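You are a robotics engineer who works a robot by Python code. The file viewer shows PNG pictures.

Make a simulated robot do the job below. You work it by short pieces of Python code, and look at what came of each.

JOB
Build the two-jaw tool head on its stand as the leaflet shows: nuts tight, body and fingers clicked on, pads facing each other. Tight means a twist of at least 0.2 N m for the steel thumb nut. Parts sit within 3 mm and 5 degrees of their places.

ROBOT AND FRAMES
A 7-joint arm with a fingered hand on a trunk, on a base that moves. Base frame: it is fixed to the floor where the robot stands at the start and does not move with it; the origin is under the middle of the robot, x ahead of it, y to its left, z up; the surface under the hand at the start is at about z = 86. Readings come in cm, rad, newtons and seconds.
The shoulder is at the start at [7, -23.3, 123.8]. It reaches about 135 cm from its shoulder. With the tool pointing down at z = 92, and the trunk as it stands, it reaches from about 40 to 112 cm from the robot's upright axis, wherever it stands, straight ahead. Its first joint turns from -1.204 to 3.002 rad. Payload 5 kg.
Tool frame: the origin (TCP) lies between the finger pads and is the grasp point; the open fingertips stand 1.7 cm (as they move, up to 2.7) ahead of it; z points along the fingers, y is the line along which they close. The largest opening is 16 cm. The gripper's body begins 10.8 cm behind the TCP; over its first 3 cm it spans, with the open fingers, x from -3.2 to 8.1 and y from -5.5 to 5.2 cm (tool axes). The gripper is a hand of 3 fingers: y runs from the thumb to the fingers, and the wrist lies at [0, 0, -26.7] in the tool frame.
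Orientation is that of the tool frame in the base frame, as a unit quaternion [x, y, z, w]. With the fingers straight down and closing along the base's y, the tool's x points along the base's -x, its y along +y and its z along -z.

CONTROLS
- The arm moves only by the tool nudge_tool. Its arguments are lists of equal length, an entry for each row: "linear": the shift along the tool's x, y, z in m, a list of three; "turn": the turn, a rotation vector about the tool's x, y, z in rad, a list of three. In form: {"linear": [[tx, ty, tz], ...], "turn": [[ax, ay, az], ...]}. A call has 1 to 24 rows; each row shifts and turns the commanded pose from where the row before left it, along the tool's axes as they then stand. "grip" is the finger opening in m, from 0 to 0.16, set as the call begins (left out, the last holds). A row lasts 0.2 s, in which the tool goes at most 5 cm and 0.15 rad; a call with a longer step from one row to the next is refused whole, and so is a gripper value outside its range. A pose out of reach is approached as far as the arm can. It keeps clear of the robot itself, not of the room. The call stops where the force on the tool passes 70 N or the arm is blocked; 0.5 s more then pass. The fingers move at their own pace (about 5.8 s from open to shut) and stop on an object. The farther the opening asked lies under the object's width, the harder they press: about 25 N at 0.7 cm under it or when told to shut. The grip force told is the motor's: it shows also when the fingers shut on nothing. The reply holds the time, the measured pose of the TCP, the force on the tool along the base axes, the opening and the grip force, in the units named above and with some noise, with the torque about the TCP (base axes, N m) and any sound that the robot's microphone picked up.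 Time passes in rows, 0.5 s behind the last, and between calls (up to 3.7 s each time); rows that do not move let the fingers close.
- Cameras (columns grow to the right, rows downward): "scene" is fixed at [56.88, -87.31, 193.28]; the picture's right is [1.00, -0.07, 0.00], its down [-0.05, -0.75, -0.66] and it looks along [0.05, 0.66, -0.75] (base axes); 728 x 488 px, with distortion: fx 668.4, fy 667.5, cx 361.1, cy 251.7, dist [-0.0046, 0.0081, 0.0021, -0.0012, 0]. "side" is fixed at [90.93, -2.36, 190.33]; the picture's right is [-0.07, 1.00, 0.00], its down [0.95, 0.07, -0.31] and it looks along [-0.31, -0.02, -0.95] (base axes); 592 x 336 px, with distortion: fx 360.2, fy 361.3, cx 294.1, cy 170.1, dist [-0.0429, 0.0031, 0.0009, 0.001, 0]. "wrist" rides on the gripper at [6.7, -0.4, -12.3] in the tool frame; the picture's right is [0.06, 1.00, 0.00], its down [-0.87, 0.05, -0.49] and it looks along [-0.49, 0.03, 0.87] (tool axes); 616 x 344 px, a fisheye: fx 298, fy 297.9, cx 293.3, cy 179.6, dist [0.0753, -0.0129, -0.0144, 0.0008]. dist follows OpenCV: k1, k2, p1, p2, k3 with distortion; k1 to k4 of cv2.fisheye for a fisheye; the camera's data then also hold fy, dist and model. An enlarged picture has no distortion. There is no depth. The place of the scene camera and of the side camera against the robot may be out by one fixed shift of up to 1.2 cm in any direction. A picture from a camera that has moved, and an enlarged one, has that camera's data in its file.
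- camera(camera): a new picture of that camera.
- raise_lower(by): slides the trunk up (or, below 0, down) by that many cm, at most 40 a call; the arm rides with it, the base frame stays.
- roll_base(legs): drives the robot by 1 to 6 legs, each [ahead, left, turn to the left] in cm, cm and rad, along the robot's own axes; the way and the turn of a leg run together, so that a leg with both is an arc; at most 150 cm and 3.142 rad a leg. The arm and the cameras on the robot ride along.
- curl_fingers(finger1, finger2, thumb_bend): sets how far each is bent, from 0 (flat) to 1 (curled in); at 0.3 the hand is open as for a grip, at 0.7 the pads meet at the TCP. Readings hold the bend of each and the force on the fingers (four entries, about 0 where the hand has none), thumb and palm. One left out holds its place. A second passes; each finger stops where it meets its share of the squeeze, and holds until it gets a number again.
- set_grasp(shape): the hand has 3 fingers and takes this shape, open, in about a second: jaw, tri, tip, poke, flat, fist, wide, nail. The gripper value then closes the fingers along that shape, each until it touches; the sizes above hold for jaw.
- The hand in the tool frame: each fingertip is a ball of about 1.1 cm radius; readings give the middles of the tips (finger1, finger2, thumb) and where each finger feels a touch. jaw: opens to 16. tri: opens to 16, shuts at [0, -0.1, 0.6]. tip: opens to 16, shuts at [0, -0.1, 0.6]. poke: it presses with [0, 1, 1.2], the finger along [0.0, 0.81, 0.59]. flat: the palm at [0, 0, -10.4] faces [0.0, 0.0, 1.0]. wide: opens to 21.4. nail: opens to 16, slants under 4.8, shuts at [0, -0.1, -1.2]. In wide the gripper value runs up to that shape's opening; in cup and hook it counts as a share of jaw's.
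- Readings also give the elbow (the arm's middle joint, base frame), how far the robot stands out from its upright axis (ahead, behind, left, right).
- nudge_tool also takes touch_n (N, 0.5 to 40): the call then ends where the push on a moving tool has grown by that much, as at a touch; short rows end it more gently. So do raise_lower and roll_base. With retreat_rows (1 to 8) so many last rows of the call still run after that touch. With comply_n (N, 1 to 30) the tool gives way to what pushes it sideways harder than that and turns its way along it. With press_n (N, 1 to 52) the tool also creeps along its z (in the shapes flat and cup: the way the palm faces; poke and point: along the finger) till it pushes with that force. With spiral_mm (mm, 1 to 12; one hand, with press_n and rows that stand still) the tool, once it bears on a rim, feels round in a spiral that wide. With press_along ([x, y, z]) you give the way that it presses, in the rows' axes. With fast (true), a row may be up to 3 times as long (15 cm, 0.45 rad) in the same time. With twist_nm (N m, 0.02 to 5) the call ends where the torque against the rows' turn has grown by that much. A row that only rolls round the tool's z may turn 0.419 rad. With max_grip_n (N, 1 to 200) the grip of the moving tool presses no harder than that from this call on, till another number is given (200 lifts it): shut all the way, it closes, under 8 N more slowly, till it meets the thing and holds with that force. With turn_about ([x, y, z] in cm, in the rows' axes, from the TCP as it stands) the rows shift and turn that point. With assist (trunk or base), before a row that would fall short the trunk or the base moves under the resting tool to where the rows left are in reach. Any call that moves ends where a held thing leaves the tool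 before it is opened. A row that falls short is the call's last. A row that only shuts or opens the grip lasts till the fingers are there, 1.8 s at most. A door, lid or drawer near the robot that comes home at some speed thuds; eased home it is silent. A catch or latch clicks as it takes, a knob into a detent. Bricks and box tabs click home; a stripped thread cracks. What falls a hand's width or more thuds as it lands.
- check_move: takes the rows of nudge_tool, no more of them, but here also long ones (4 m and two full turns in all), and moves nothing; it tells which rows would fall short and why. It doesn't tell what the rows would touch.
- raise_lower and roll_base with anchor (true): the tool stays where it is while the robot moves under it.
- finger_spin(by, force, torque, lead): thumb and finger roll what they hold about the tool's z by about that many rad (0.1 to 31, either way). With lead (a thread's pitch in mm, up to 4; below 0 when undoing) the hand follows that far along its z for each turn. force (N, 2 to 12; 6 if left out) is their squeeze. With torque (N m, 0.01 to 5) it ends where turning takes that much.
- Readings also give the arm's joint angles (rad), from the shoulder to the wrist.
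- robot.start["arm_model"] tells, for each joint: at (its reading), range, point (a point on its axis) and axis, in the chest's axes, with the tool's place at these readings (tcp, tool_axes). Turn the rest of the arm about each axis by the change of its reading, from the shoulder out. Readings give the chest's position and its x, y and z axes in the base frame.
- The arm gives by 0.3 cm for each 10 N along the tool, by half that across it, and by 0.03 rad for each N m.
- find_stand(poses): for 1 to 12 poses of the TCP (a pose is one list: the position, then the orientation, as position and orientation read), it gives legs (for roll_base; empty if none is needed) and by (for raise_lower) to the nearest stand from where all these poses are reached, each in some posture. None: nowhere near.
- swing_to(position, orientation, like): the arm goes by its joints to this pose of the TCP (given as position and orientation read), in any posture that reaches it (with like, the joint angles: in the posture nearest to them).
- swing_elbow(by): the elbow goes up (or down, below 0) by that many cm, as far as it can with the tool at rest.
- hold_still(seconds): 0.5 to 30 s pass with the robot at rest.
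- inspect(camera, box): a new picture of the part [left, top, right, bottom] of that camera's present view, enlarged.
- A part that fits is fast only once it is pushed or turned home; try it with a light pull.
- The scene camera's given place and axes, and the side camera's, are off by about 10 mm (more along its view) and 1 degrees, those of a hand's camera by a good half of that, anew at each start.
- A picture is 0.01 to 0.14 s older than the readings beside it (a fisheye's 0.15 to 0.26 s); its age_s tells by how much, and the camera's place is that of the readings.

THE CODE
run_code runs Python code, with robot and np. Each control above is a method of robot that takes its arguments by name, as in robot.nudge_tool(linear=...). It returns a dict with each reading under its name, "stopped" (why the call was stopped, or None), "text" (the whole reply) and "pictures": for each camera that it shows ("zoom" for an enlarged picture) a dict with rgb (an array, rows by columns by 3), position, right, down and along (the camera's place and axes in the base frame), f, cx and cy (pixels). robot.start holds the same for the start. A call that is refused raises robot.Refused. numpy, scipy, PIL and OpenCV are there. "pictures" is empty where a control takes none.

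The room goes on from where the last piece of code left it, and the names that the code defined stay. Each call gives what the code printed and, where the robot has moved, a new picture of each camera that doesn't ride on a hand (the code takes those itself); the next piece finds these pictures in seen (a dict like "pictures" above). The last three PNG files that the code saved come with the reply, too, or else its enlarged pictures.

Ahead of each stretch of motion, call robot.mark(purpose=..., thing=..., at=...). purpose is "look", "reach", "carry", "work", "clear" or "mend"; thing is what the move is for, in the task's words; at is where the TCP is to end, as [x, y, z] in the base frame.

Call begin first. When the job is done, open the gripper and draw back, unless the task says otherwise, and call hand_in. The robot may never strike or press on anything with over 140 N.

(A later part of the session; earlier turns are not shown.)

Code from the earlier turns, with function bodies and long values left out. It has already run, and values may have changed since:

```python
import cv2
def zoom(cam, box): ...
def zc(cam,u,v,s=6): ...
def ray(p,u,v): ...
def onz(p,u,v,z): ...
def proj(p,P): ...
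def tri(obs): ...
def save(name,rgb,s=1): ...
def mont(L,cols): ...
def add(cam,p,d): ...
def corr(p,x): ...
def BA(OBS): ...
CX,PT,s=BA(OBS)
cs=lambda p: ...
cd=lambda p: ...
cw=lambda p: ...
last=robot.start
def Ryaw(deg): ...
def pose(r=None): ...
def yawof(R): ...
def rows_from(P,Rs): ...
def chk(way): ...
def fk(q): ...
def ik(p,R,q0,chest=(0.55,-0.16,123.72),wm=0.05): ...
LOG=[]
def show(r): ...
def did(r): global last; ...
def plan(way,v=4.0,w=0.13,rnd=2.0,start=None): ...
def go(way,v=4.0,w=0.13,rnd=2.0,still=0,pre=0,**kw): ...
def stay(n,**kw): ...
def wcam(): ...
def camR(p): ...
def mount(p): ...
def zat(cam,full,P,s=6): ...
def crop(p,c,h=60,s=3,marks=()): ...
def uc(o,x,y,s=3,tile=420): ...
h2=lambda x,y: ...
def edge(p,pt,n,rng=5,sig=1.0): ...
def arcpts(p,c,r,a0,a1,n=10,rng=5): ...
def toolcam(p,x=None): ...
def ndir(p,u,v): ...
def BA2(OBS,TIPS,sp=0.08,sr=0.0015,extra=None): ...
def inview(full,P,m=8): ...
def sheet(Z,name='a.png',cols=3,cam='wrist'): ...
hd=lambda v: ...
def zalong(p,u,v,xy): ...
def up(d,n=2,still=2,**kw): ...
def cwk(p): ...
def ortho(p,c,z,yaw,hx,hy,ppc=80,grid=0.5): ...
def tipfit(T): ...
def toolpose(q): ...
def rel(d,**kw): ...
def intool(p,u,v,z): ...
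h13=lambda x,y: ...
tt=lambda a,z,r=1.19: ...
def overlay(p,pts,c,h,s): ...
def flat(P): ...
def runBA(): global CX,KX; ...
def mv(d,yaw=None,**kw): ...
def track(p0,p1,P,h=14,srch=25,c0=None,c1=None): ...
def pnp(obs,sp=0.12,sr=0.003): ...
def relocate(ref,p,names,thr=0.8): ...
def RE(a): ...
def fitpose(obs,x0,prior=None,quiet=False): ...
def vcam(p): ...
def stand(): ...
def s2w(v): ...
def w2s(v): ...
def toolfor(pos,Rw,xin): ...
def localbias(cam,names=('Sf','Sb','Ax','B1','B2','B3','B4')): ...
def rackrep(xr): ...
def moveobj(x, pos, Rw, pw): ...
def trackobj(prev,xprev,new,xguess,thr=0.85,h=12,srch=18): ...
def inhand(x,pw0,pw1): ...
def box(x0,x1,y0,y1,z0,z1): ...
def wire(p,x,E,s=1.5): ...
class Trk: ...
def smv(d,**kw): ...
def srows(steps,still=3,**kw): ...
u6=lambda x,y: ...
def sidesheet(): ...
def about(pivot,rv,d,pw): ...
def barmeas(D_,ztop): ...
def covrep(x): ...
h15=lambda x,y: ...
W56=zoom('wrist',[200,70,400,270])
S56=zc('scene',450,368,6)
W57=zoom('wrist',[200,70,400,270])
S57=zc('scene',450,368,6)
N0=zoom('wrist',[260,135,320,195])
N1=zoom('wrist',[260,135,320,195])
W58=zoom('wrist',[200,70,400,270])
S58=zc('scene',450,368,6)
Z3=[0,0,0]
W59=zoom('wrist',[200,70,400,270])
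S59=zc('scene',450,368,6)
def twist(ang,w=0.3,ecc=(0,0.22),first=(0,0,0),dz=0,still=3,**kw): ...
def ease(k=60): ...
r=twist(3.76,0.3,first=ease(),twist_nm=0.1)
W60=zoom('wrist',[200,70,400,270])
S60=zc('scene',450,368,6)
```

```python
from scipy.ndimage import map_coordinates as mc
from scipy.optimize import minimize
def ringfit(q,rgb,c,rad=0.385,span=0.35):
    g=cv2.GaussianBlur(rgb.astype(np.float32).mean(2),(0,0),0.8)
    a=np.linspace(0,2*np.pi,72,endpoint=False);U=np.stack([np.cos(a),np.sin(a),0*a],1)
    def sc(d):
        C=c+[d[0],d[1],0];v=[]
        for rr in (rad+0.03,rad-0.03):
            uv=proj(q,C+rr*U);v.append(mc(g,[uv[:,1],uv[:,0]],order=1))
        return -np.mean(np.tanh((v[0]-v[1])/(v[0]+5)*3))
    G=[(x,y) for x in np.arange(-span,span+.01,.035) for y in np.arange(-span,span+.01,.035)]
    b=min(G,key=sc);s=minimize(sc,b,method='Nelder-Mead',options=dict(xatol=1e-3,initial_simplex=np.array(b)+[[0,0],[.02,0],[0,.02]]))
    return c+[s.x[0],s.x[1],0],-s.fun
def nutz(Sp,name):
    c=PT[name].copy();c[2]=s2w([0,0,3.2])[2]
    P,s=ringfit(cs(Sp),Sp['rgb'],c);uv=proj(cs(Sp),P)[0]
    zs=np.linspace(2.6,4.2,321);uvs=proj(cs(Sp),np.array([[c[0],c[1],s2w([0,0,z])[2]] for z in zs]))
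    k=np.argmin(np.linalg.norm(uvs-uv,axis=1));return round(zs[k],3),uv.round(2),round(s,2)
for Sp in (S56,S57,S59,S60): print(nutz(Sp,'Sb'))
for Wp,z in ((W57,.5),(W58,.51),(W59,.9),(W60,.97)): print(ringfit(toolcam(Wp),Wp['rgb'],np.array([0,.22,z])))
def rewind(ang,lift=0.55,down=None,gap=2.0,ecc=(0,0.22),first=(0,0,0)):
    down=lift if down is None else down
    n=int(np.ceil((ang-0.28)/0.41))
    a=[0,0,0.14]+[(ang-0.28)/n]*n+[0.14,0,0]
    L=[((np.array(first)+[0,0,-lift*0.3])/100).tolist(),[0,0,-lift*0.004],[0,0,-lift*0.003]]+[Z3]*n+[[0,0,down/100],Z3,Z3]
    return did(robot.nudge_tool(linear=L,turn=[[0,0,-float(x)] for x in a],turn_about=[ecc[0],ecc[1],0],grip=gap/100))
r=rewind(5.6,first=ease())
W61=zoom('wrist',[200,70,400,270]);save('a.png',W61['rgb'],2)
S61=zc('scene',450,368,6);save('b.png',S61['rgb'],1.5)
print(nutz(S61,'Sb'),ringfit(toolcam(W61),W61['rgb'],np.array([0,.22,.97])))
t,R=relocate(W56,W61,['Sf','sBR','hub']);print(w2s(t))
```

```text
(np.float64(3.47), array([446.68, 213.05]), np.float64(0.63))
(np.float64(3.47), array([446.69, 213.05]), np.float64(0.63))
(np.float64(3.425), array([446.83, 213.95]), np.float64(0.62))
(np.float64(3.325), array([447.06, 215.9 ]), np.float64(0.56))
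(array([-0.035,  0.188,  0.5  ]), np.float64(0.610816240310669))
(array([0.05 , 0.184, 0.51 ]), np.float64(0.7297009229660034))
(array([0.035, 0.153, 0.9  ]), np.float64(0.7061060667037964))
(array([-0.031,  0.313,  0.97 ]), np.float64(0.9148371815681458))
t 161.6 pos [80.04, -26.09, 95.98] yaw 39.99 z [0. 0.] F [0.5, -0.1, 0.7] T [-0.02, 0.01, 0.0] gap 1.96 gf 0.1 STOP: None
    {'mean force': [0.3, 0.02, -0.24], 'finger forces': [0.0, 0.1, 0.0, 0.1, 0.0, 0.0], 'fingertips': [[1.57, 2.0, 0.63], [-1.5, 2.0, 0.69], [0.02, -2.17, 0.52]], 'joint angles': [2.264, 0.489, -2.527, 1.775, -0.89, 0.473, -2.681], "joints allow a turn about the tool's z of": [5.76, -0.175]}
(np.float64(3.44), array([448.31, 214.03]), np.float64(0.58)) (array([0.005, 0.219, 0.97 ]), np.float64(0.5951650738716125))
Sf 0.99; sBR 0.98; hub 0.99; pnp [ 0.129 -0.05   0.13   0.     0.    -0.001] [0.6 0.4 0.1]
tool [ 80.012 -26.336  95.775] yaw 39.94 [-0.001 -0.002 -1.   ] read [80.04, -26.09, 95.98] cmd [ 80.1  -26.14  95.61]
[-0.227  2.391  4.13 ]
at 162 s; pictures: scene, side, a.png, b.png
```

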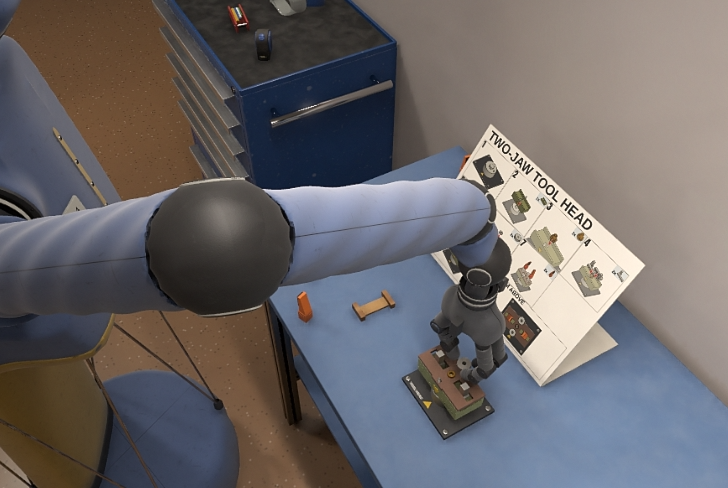

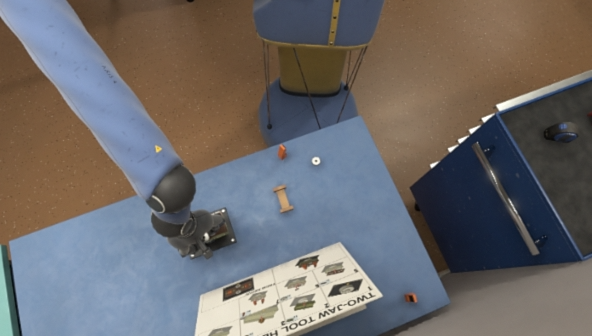

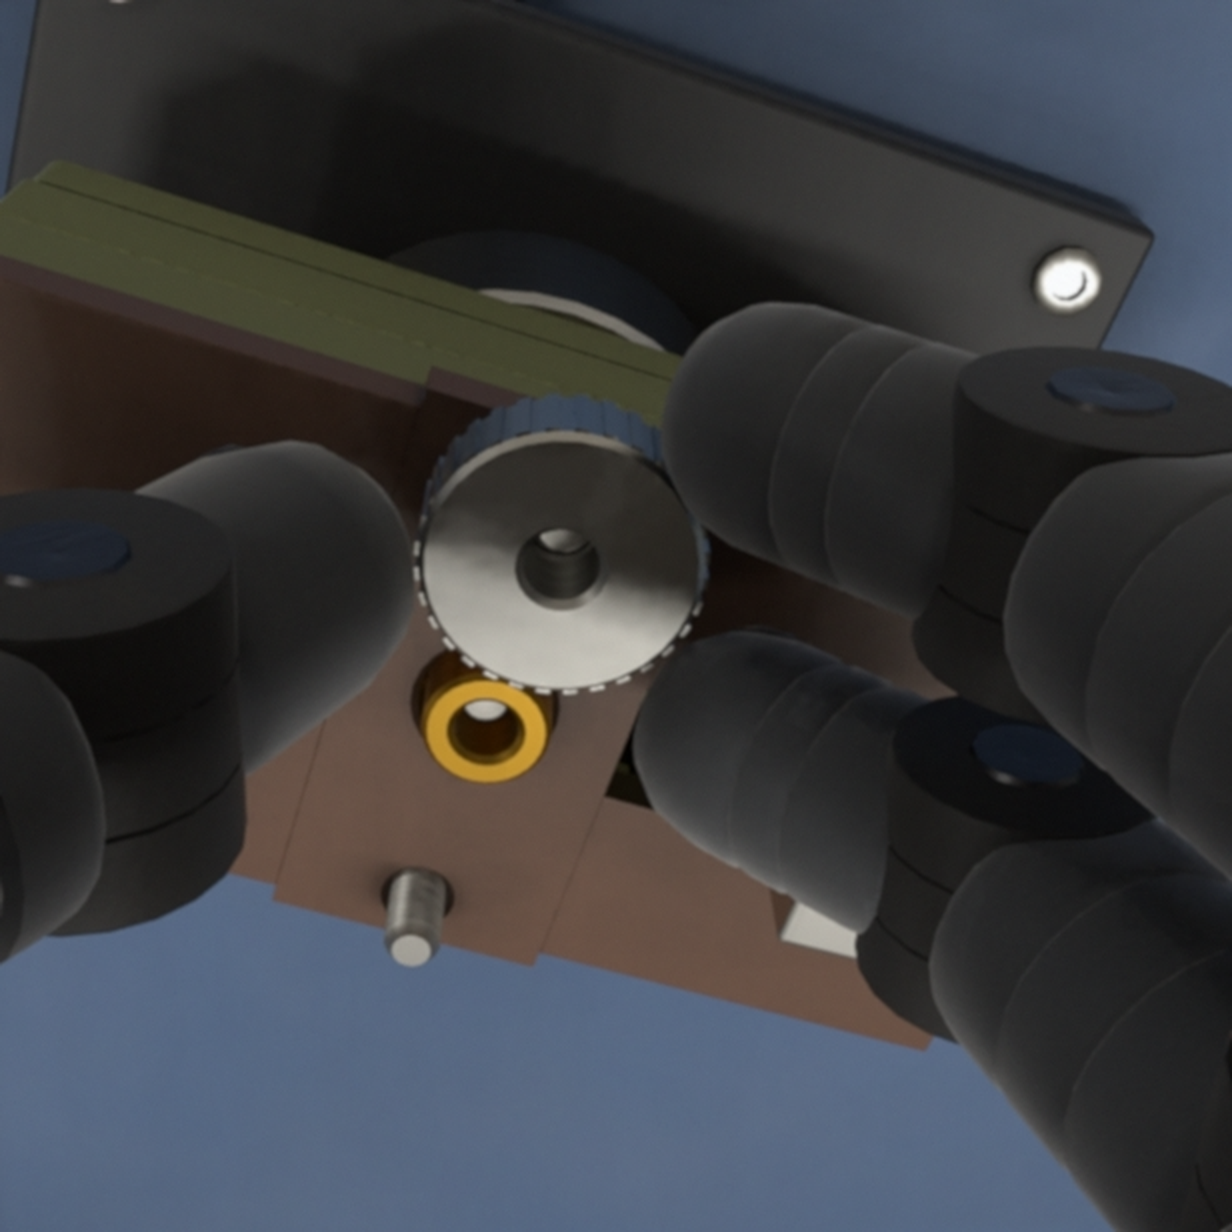

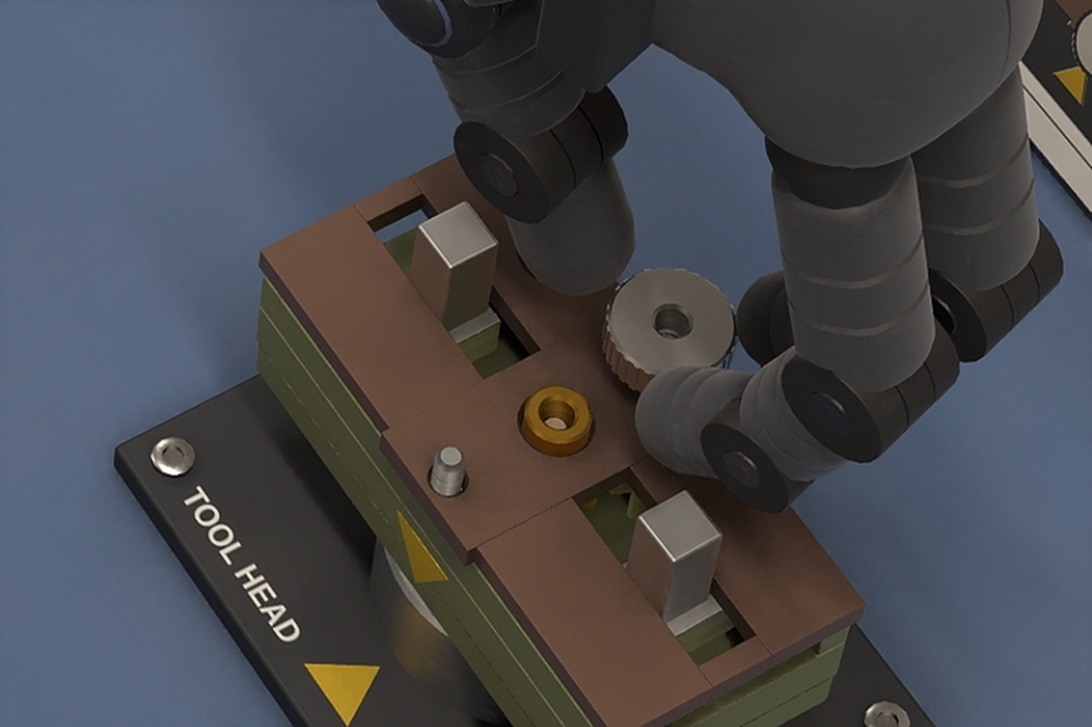

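```python
r=stay(2,grip=0.0,max_grip_n=5)
r=twist(5.6,0.3,twist_nm=0.1)
W62=zoom('wrist',[200,70,400,270]);save('a.png',W62['rgb'],2)
S62=zc('scene',450,368,6);save('b.png',S62['rgb'],1.5)
print(nutz(S62,'Sb'),ringfit(toolcam(W62),W62['rgb'],np.array([0,.22,1.05])))
```

```text
t 162.6 pos [79.96, -26.2, 95.84] yaw 39.77 z [-0.001 -0.003] F [0.1, -0.8, 0.2] T [0.0, -0.02, -0.01] gap 1.48 gf 5.6 STOP: None
    {'mean force': [0.4, -0.46, 0.38], 'finger forces': [2.7, 2.3, 0.1, 0.0, 3.9, 0.0], 'fingertips': [[1.45, 1.78, 0.57], [-1.51, 1.57, 0.65], [-0.03, -1.93, 0.52]], 'touch': [[1.04, 1.07, 0.82], [-0.89, 1.06, 0.8], [-0.11, -0.94, 0.76]], 'joint angles': [2.262, 0.489, -2.527, 1.773, -0.89, 0.473, -2.679], "joints allow a turn about the tool's z of": [5.76, -0.175]}
t 167.2 pos [80.07, -26.35, 96.09] yaw 79.13 z [-0.002 -0.001] F [0.2, 1.3, 4.7] T [0.05, 0.04, 0.01] gap 1.27 gf 5.2 STOP: None
    {'mean force': [0.02, 1.29, 5.2], 'finger forces': [2.6, 1.6, 0.1, 0.0, 3.8, 0.1], 'fingertips': [[1.47, 1.35, 0.5], [-1.5, 1.48, 0.6], [0.01, -1.57, 0.34]], 'touch': [[0.95, 1.04, 1.21], [-1.07, 0.98, 1.23], [0.02, -1.09, 1.19]], 'joint angles': [2.023, 0.661, -2.087, 1.728, -1.293, 0.307, 2.78], "joints allow a turn about the tool's z of": [0.175, -5.934]}
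(np.float64(3.25), array([447.28, 217.45]), np.float64(0.57)) (array([0.03 , 0.274, 1.05 ]), np.float64(0.8866088390350342))
at 167 s; pictures: scene, side, a.png, b.png
```

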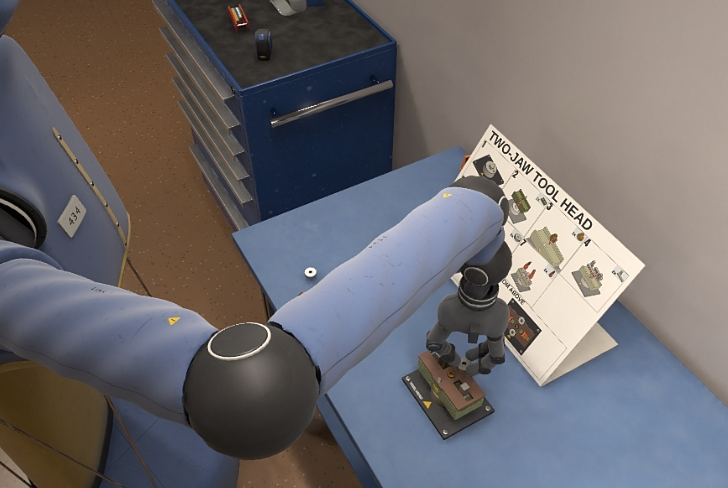

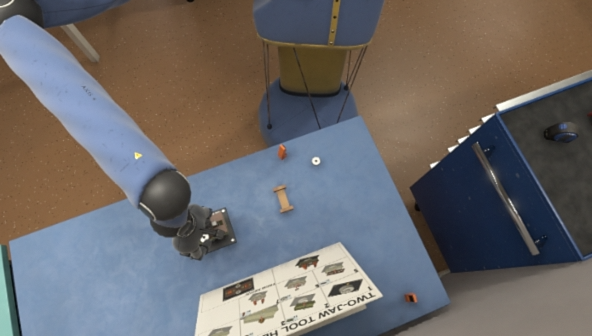

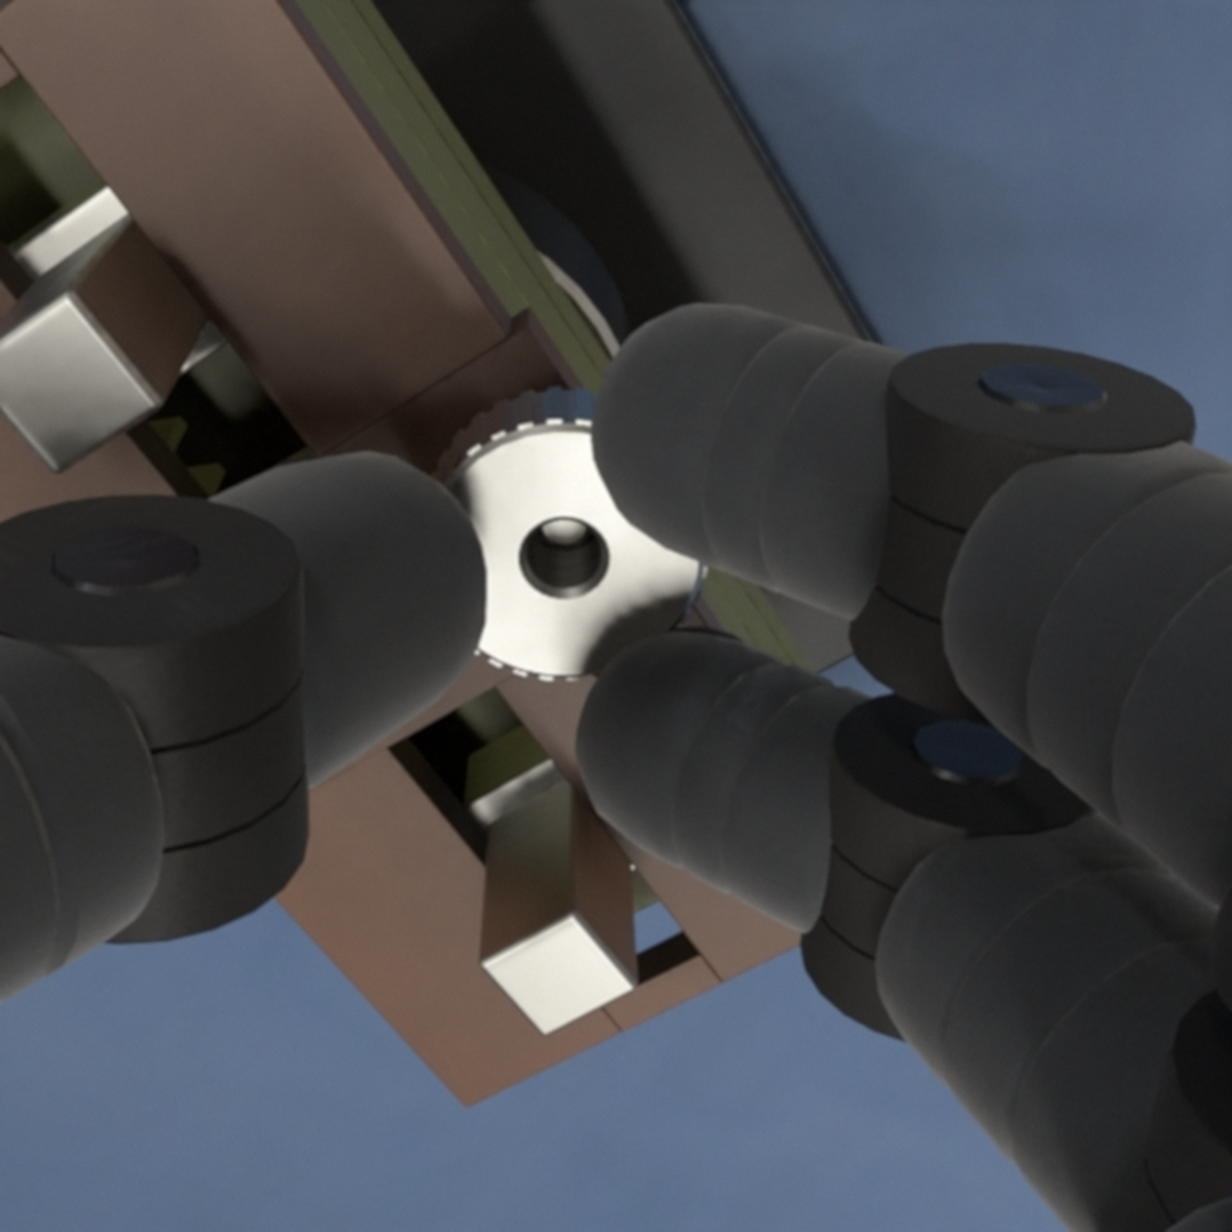

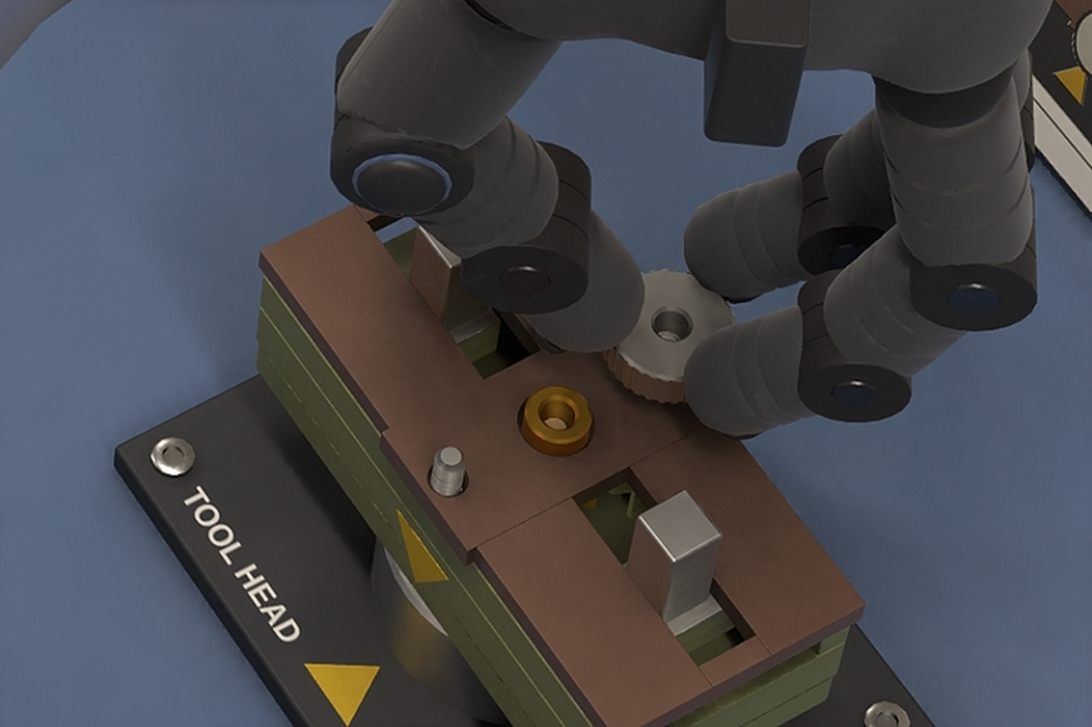

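```python
r=rewind(5.6,first=ease(),gap=1.9)
r=stay(2,grip=0.0,max_grip_n=6)
def twist(ang,w=0.3,ecc=(0,0.22),first=(0,0,0),dz=0,still=3,**kw):
    n=int(np.ceil((abs(ang)-0.28)/w));s=np.sign(ang)
    a=[0.14]+[(abs(ang)-0.28)/n]*n+[0.14]
    L=[(np.array(first,float)/100).tolist()]+[[0,0,dz/100/n]]*n+[Z3]
    return did(robot.nudge_tool(linear=L+[Z3]*still,turn=[[0,0,float(s*x)] for x in a]+[Z3]*still,turn_about=[ecc[0],ecc[1],0],**kw))
try: r=twist(5.6,0.3,dz=0.15,twist_nm=0.06)
except robot.Refused as e:
    print(e);r=twist(5.6,0.3,first=(0,0,0.06),twist_nm=0.06)
W63=zoom('wrist',[200,70,400,270]);save('a.png',W63['rgb'],2)
S63=zc('scene',450,368,6);save('b.png',S63['rgb'],1.5)
print(nutz(S63,'Sb'),ringfit(toolcam(W63),W63['rgb'],np.array([0,.22,1.15])))
```

```text
t 171.5 pos [79.97, -26.11, 95.9] yaw 40.24 z [-0.001  0.002] F [0.4, 0.3, 0.6] T [0.0, 0.0, -0.02] gap 1.94 gf 0.0 STOP: None
    {'mean force': [-0.06, 0.03, 0.14], 'finger forces': [0.2, 0.0, 0.0, 0.0, 0.1, 0.1], 'fingertips': [[1.48, 2.03, 0.54], [-1.46, 2.02, 0.64], [0.07, -2.08, 0.38]], 'joint angles': [2.258, 0.492, -2.52, 1.773, -0.897, 0.471, -2.69], "joints allow a turn about the tool's z of": [5.76, -0.175]}
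t 172.6 pos [79.99, -26.16, 95.91] yaw 39.99 z [-0.002 -0.001] F [0.6, 0.1, 0.8] T [0.02, -0.04, 0.02] gap 1.57 gf 4.6 STOP: None
    {'mean force': [0.24, -0.21, 0.18], 'finger forces': [2.2, 1.5, 0.0, 0.0, 2.1, 0.0], 'fingertips': [[1.55, 1.83, 0.53], [-1.54, 1.64, 0.59], [-0.03, -1.84, 0.44]], 'touch': [[0.86, 1.08, 0.89], [-0.78, 1.25, 1.0], [0.04, -0.97, 0.93]], 'joint angles': [2.258, 0.492, -2.52, 1.773, -0.897, 0.471, -2.688], "joints allow a turn about the tool's z of": [5.76, -0.175]}
t 177.2 pos [79.93, -26.24, 95.98] yaw 79.13 z [-0.003  0.003] F [-0.9, 2.0, 5.5] T [0.03, 0.0, 0.07] gap 1.47 gf 4.8 STOP: None
    {'mean force': [-0.29, 1.92, 5.28], 'finger forces': [2.6, 1.6, 0.0, 0.0, 3.7, 0.0], 'fingertips': [[1.51, 1.35, 0.46], [-1.49, 1.48, 0.49], [-0.04, -1.59, 0.3]], 'touch': [[0.95, 0.92, 1.17], [-0.95, 1.08, 1.05], [0.04, -0.96, 1.15]], 'joint angles': [2.021, 0.663, -2.086, 1.726, -1.292, 0.307, 2.777], "joints allow a turn about the tool's z of": [0.175, -5.934]}
(np.float64(3.18), array([446.21, 218.56]), np.float64(0.52)) (array([-0.079,  0.255,  1.15 ]), np.float64(0.8591746687889099))
at 177 s; pictures: scene, side, a.png, b.png
```

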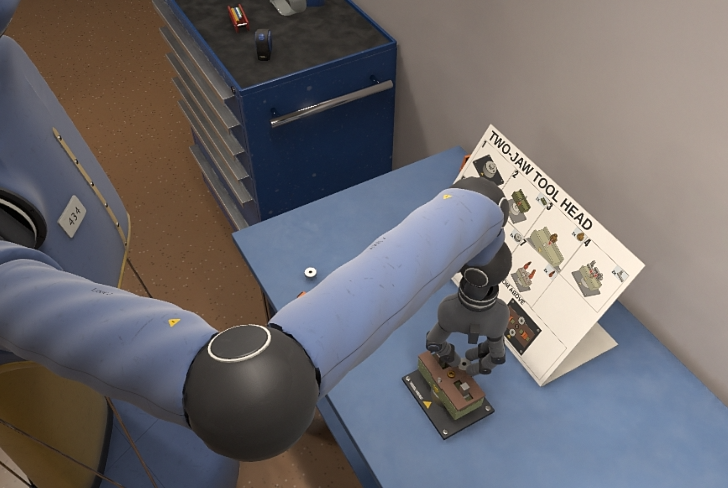

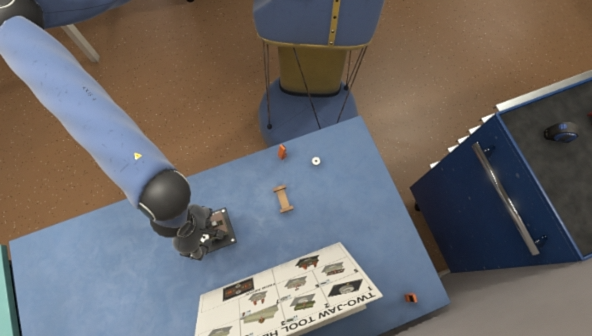

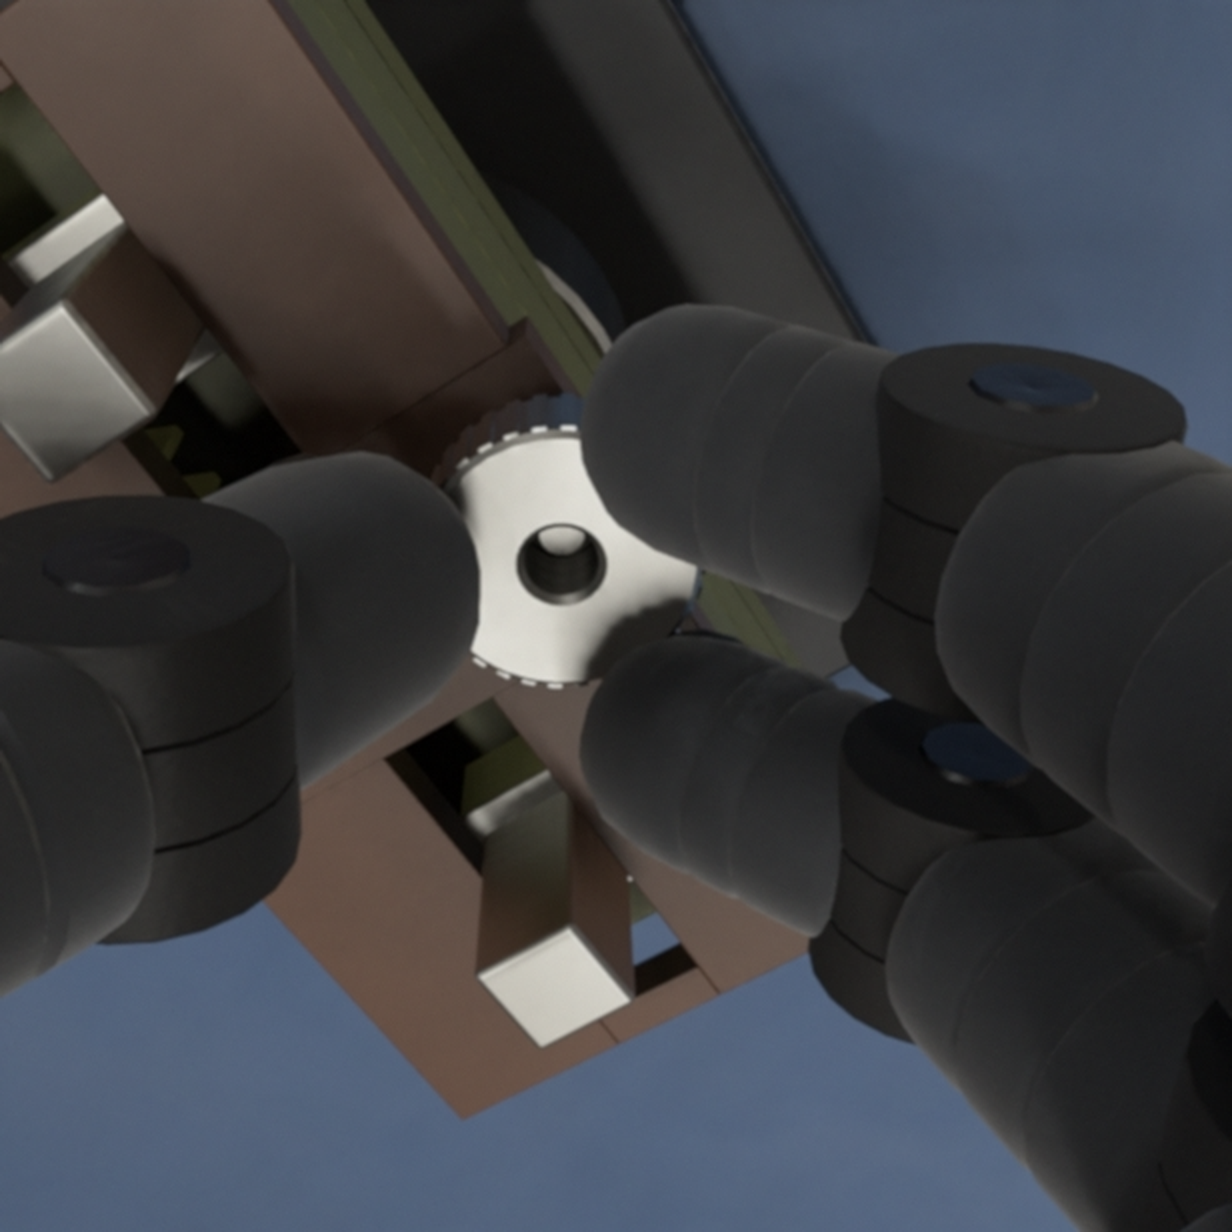

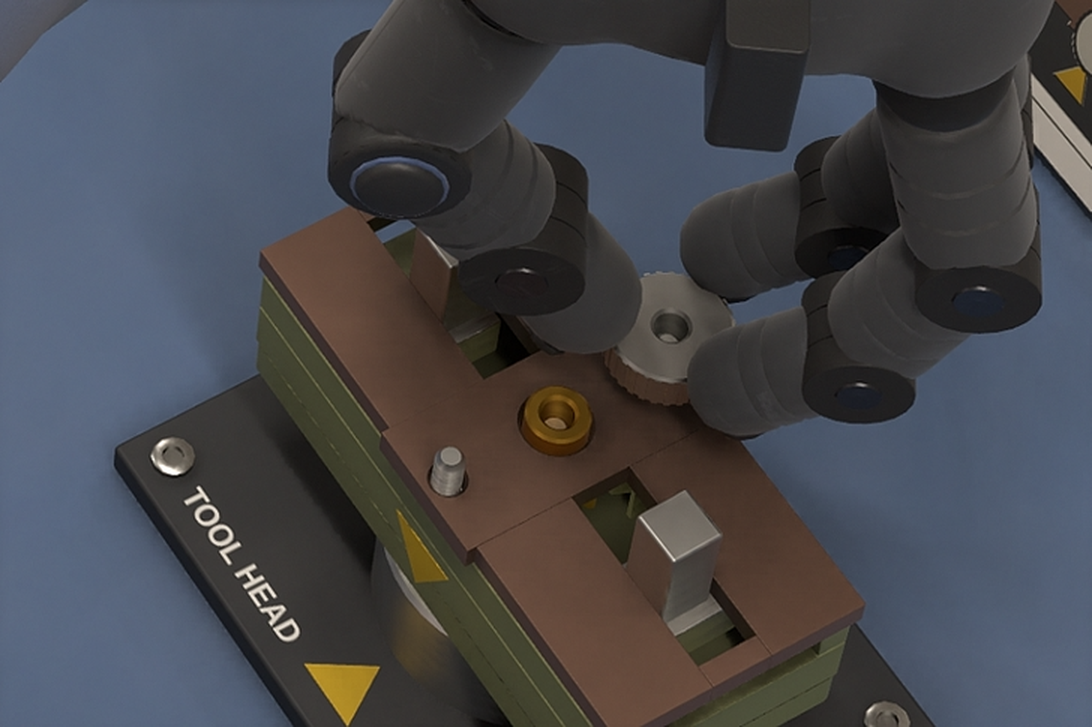

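```python
def rewind(ang,lift=0.55,down=None,gap=2.0,ecc=(0,0.22),first=(0,0,0)):
    down=lift if down is None else down
    n=int(np.ceil((ang-0.28)/0.41))
    a=[0,0,0.14]+[(ang-0.28)/n]*n+[0.14,0,0,0,0]
    L=[((np.array(first)+[0,0,-lift*0.3])/100).tolist(),[0,0,-lift*0.004],[0,0,-lift*0.003]]+[Z3]*n+[[0,0,down*.004],[0,0,down*.006],Z3,Z3,Z3]
    return did(robot.nudge_tool(linear=L,turn=[[0,0,-float(x)] for x in a],turn_about=[ecc[0],ecc[1],0],grip=gap/100))
r=rewind(np.radians(307-79.1),lift=0.7,down=0.95,first=ease(),gap=2.0)
W64=zoom('wrist',[200,70,400,270]);save('a.png',W64['rgb'],2)
S64=zc('scene',450,368,6);save('b.png',S64['rgb'],1.5)
print(nutz(S64,'Sb'),ringfit(toolcam(W64),W64['rgb'],np.array([0,.22,0.65])))
```

```text
t 181.1 pos [80.47, -26.15, 95.45] yaw 307.18 z [-0.004 -0.   ] F [0.4, 0.0, 0.5] T [-0.01, 0.01, 0.07] gap 2.06 gf 0.1 STOP: None
    {'mean force': [-0.14, 0.17, 0.07], 'finger forces': [0.0, 0.1, 0.1, 0.0, 0.0, 0.1], 'fingertips': [[1.42, 1.95, 0.59], [-1.56, 2.01, 0.68], [-0.02, -2.2, 0.33]], 'joint angles': [2.234, 0.504, -2.487, 1.759, -0.932, 0.459, -1.086], "joints allow a turn about the tool's z of": [4.189, -1.92]}
(np.float64(3.19), array([445.12, 218.06]), np.float64(0.32)) (array([0.076, 0.231, 0.65 ]), np.float64(0.7825287580490112))
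at 181 s; pictures: scene, side, a.png, b.png
```

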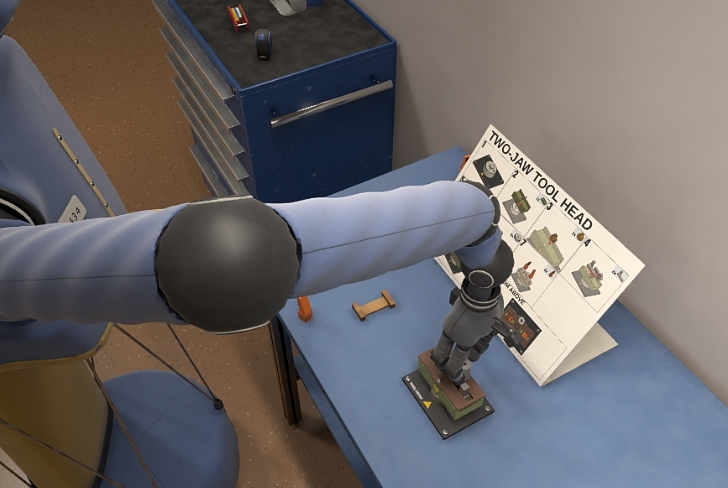

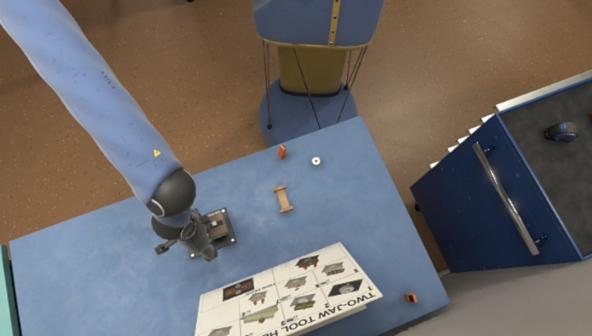

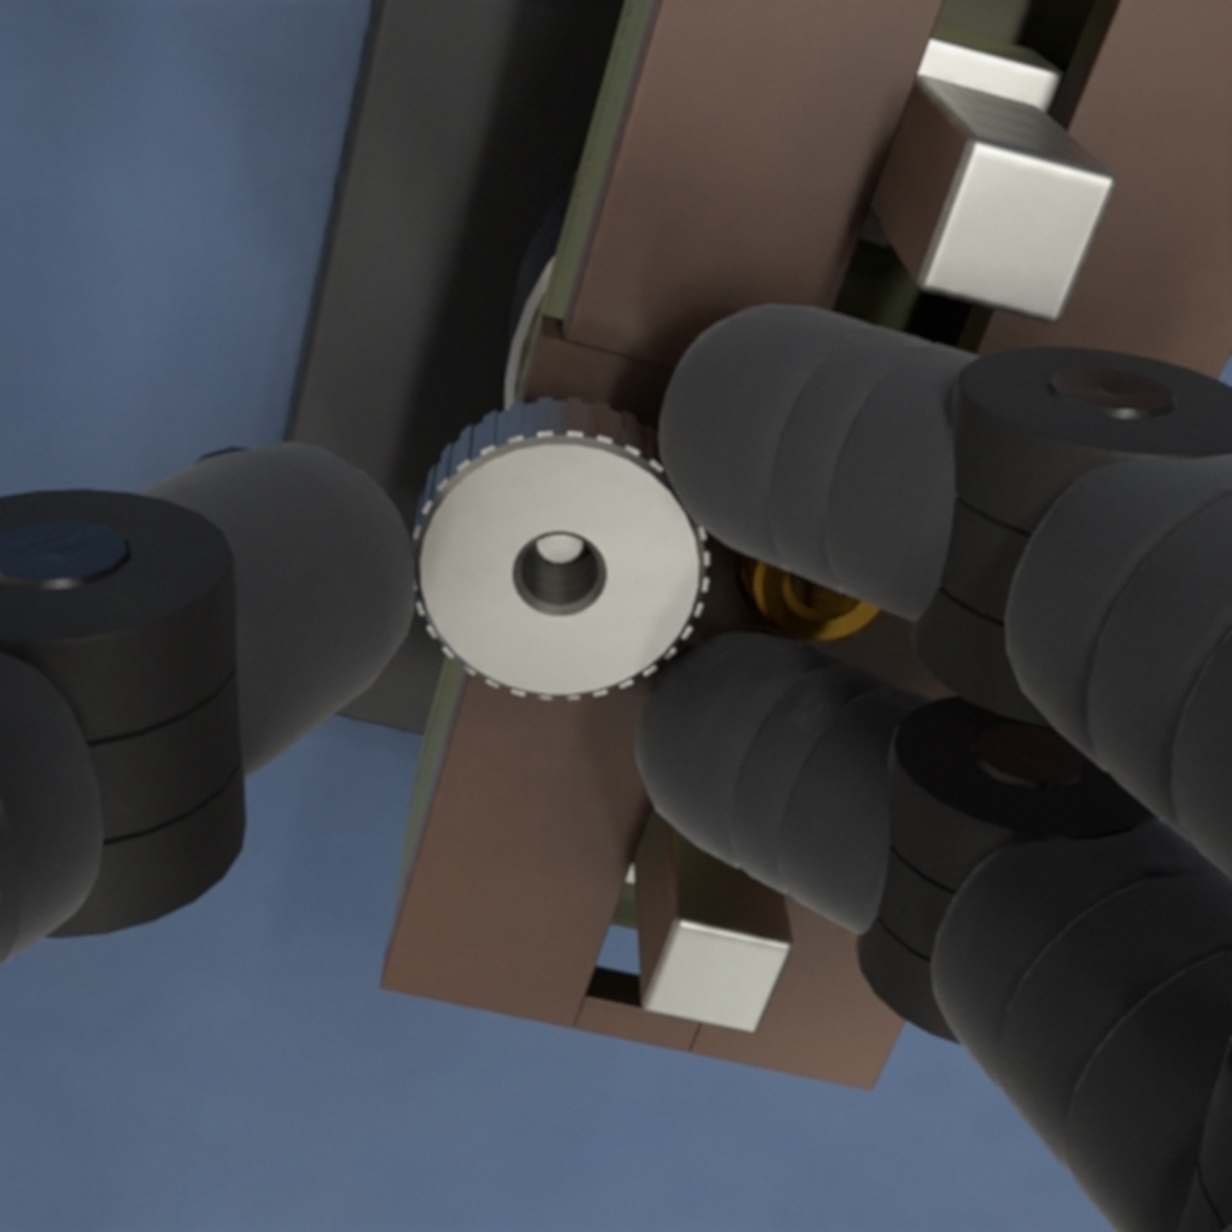

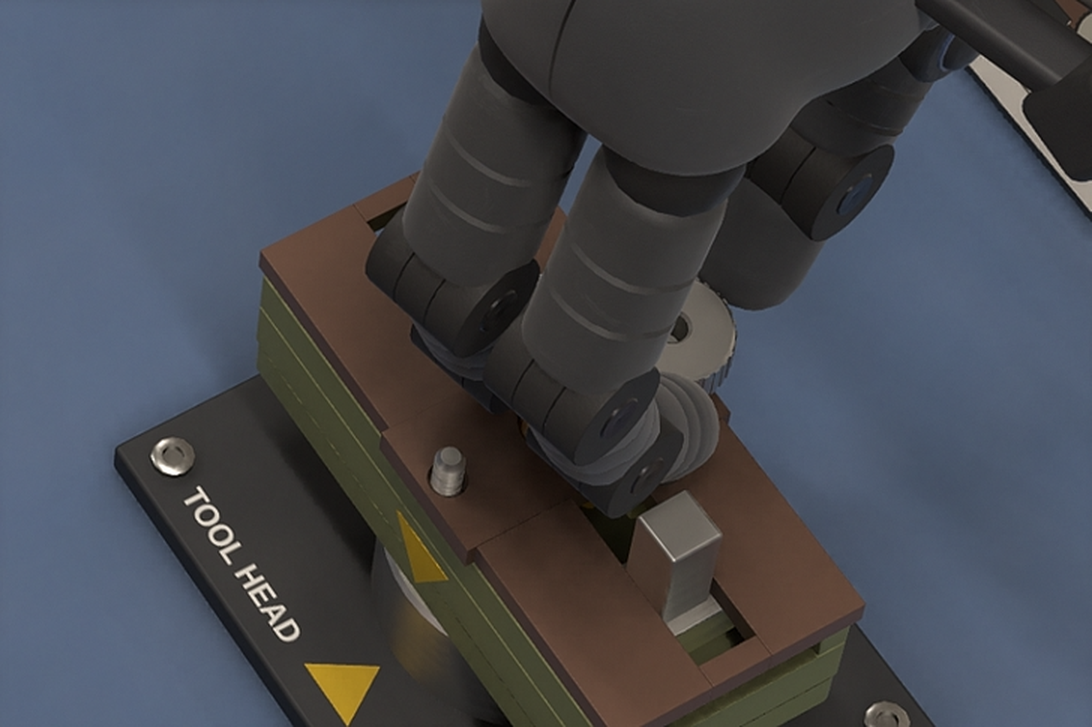

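```python
r=did(robot.nudge_tool(linear=[[0.0005,0,0.0006]]+[Z3]*3,turn=[Z3]*4,grip=0.0,max_grip_n=25))
N0=zoom('wrist',[260,135,320,195])
r=did(robot.nudge_tool(linear=[Z3]*13,turn=[[0,0,0.045]]*10+[Z3]*3,turn_about=[0,0.22,0],twist_nm=0.28));print(r['text'])
N1=zoom('wrist',[260,135,320,195])
S65=zc('scene',450,368,6);save('b.png',S65['rgb'],1.5)
save('c.png',np.hstack([N0['rgb'],N1['rgb']]))
rr=robot.camera(camera='wrist');print(rr.keys())
```

```text
t 182.6 pos [80.38, -26.09, 95.52] yaw 307.18 z [-0.004 -0.   ] F [1.5, 3.0, 0.1] T [0.0, 0.01, -0.03] gap 1.3 gf 24.9 STOP: None
    {'mean force': [0.78, 2.65, 0.02], 'finger forces': [11.5, 11.3, 0.0, 0.1, 23.5, 0.0], 'fingertips': [[1.48, 1.58, 0.74], [-1.45, 1.52, 0.63], [-0.03, -1.9, 0.54]], 'touch': [[0.95, 0.99, 0.61], [-0.97, 0.99, 0.56], [-0.05, -0.96, 0.48]], 'joint angles': [2.217, 0.522, -2.454, 1.756, -0.965, 0.445, -1.098], "joints allow a turn about the tool's z of": [4.189, -1.92]}
t 185.4 pos [80.48, -26.23, 95.44] yaw 281.52 z [-0.003 -0.   ] F [0.6, 4.1, 0.2] T [0.01, -0.03, 0.04] gap 1.26 gf 24.7 STOP: None
    {'mean force': [0.8, 4.26, -0.14], 'finger forces': [12.2, 13.1, 0.1, 0.0, 23.7, 0.0], 'fingertips': [[1.48, 1.58, 0.74], [-1.45, 1.52, 0.63], [-0.02, -1.83, 0.37]], 'touch': [[1.0, 1.12, 0.56], [-0.99, 0.98, 0.56], [-0.01, -1.01, 0.54]], 'joint angles': [2.086, 0.621, -2.213, 1.728, -1.189, 0.354, -0.731], "joints allow a turn about the tool's z of": [3.665, -2.269]}
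time: 185.4
position: [80.48, -26.23, 95.44]
orientation: [0.775, -0.633, -0.001, 0.001]
wrist_force: [0.6, 4.1, 0.2]
mean force: [0.8, 4.26, -0.14]
torque: [0.01, -0.03, 0.04]
finger_gap: 1.26
gripper_force: 24.7
shape: tip
bend: [0.67, 0.68, 0.66]
finger forces: [12.2, 13.1, 0.1, 0.0, 23.7, 0.0]
fingertips: [[1.48, 1.58, 0.74], [-1.45, 1.52, 0.63], [-0.02, -1.83, 0.37]]
touch: [[1.0, 1.12, 0.56], [-0.99, 0.98, 0.56], [-0.01, -1.01, 0.54]]
joint angles: [2.086, 0.621, -2.213, 1.728, -1.189, 0.354, -0.731]
elbow: [49.3, -53.49, 144.96]
joints allow a turn about the tool's z of: [3.665, -2.269]
trunk travel left (down, up): [-62.6, 31.4]
robot x, y, heading: [0.09, 0.19, 0.002]
stands out: [88.0, 28.0, 28.0, 64.1]
chest position: [0.67, -0.5, 123.57]
chest axes: [[1.0, 0.0001, -0.005], [0.0, 1.0, 0.0036], [0.005, -0.0036, 1.0]]
dict_keys(['stopped', 'text', 'taken', 'pictures'])
at 185 s; pictures: scene, side, b.png, c.png
```

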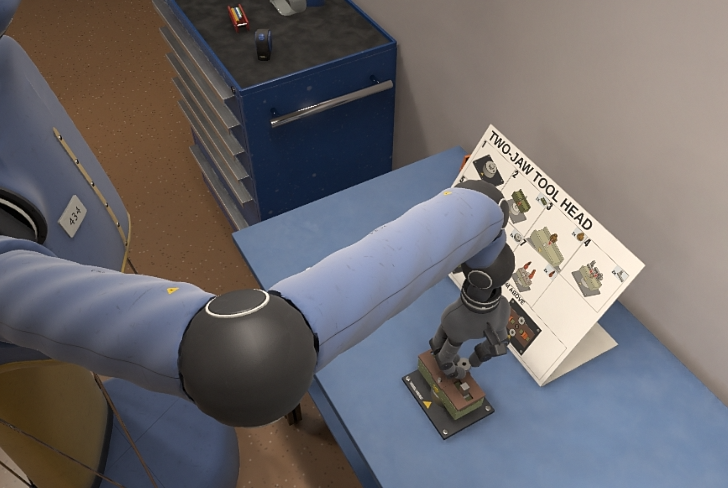

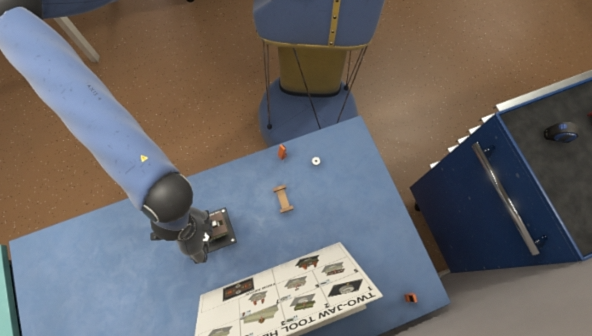

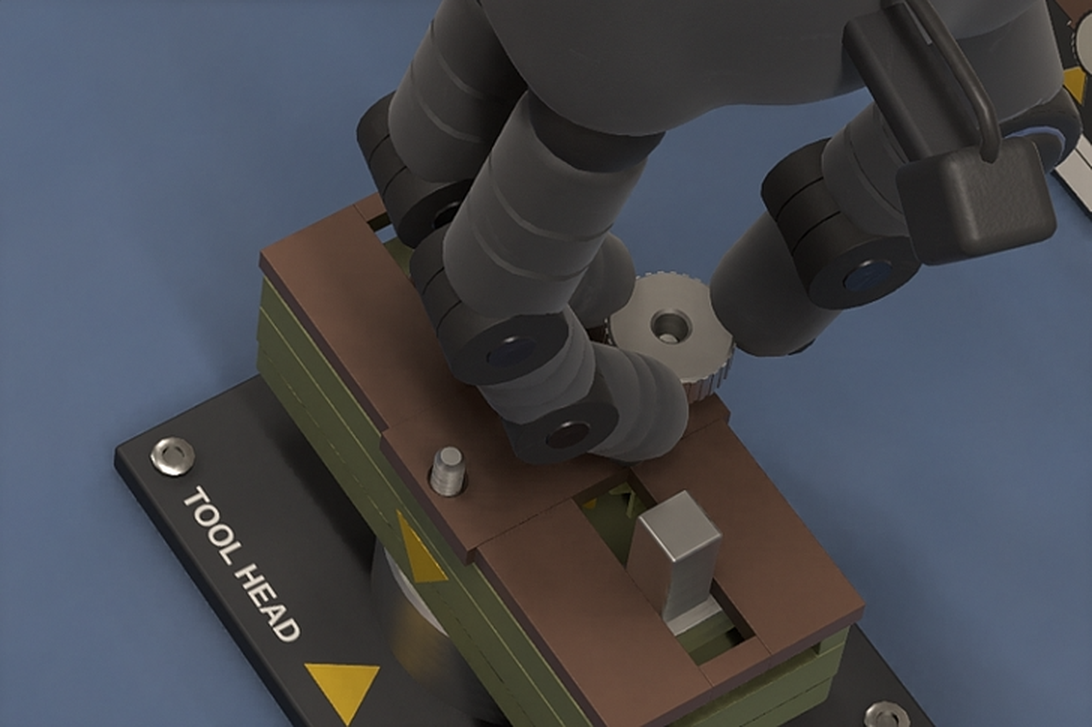

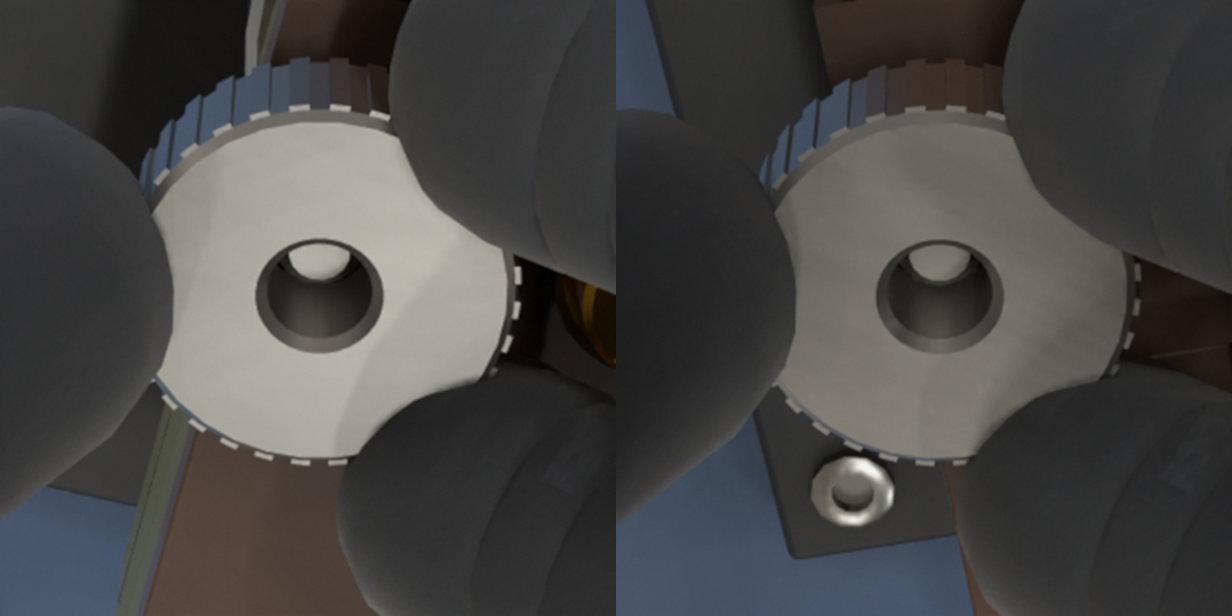

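```python
def tq(n=4):
    T=[];F=[]
    for i in range(n):
        r=robot.hold_still(seconds=0.5);T.append(r['torque']);F.append(r['wrist_force'])
    print(np.array(T)[:,2],np.mean(T,0),np.mean(F,0));return np.mean(T,0)[2]
tq(4)
print(np.std([l['torque'][2] for l in LOG if 'torque' in l and l['gripper_force']<0.5]),np.mean([l['torque'][2] for l in LOG if 'torque' in l and l['gripper_force']<0.5]))
```

```text
[-0.01  0.02 -0.03 -0.01] [ 0.015  0.013 -0.007] [0.45  4.175 0.15 ]
0.024233557438445744 -0.0031428571428571426
at 187 s; pictures: scene, side
```

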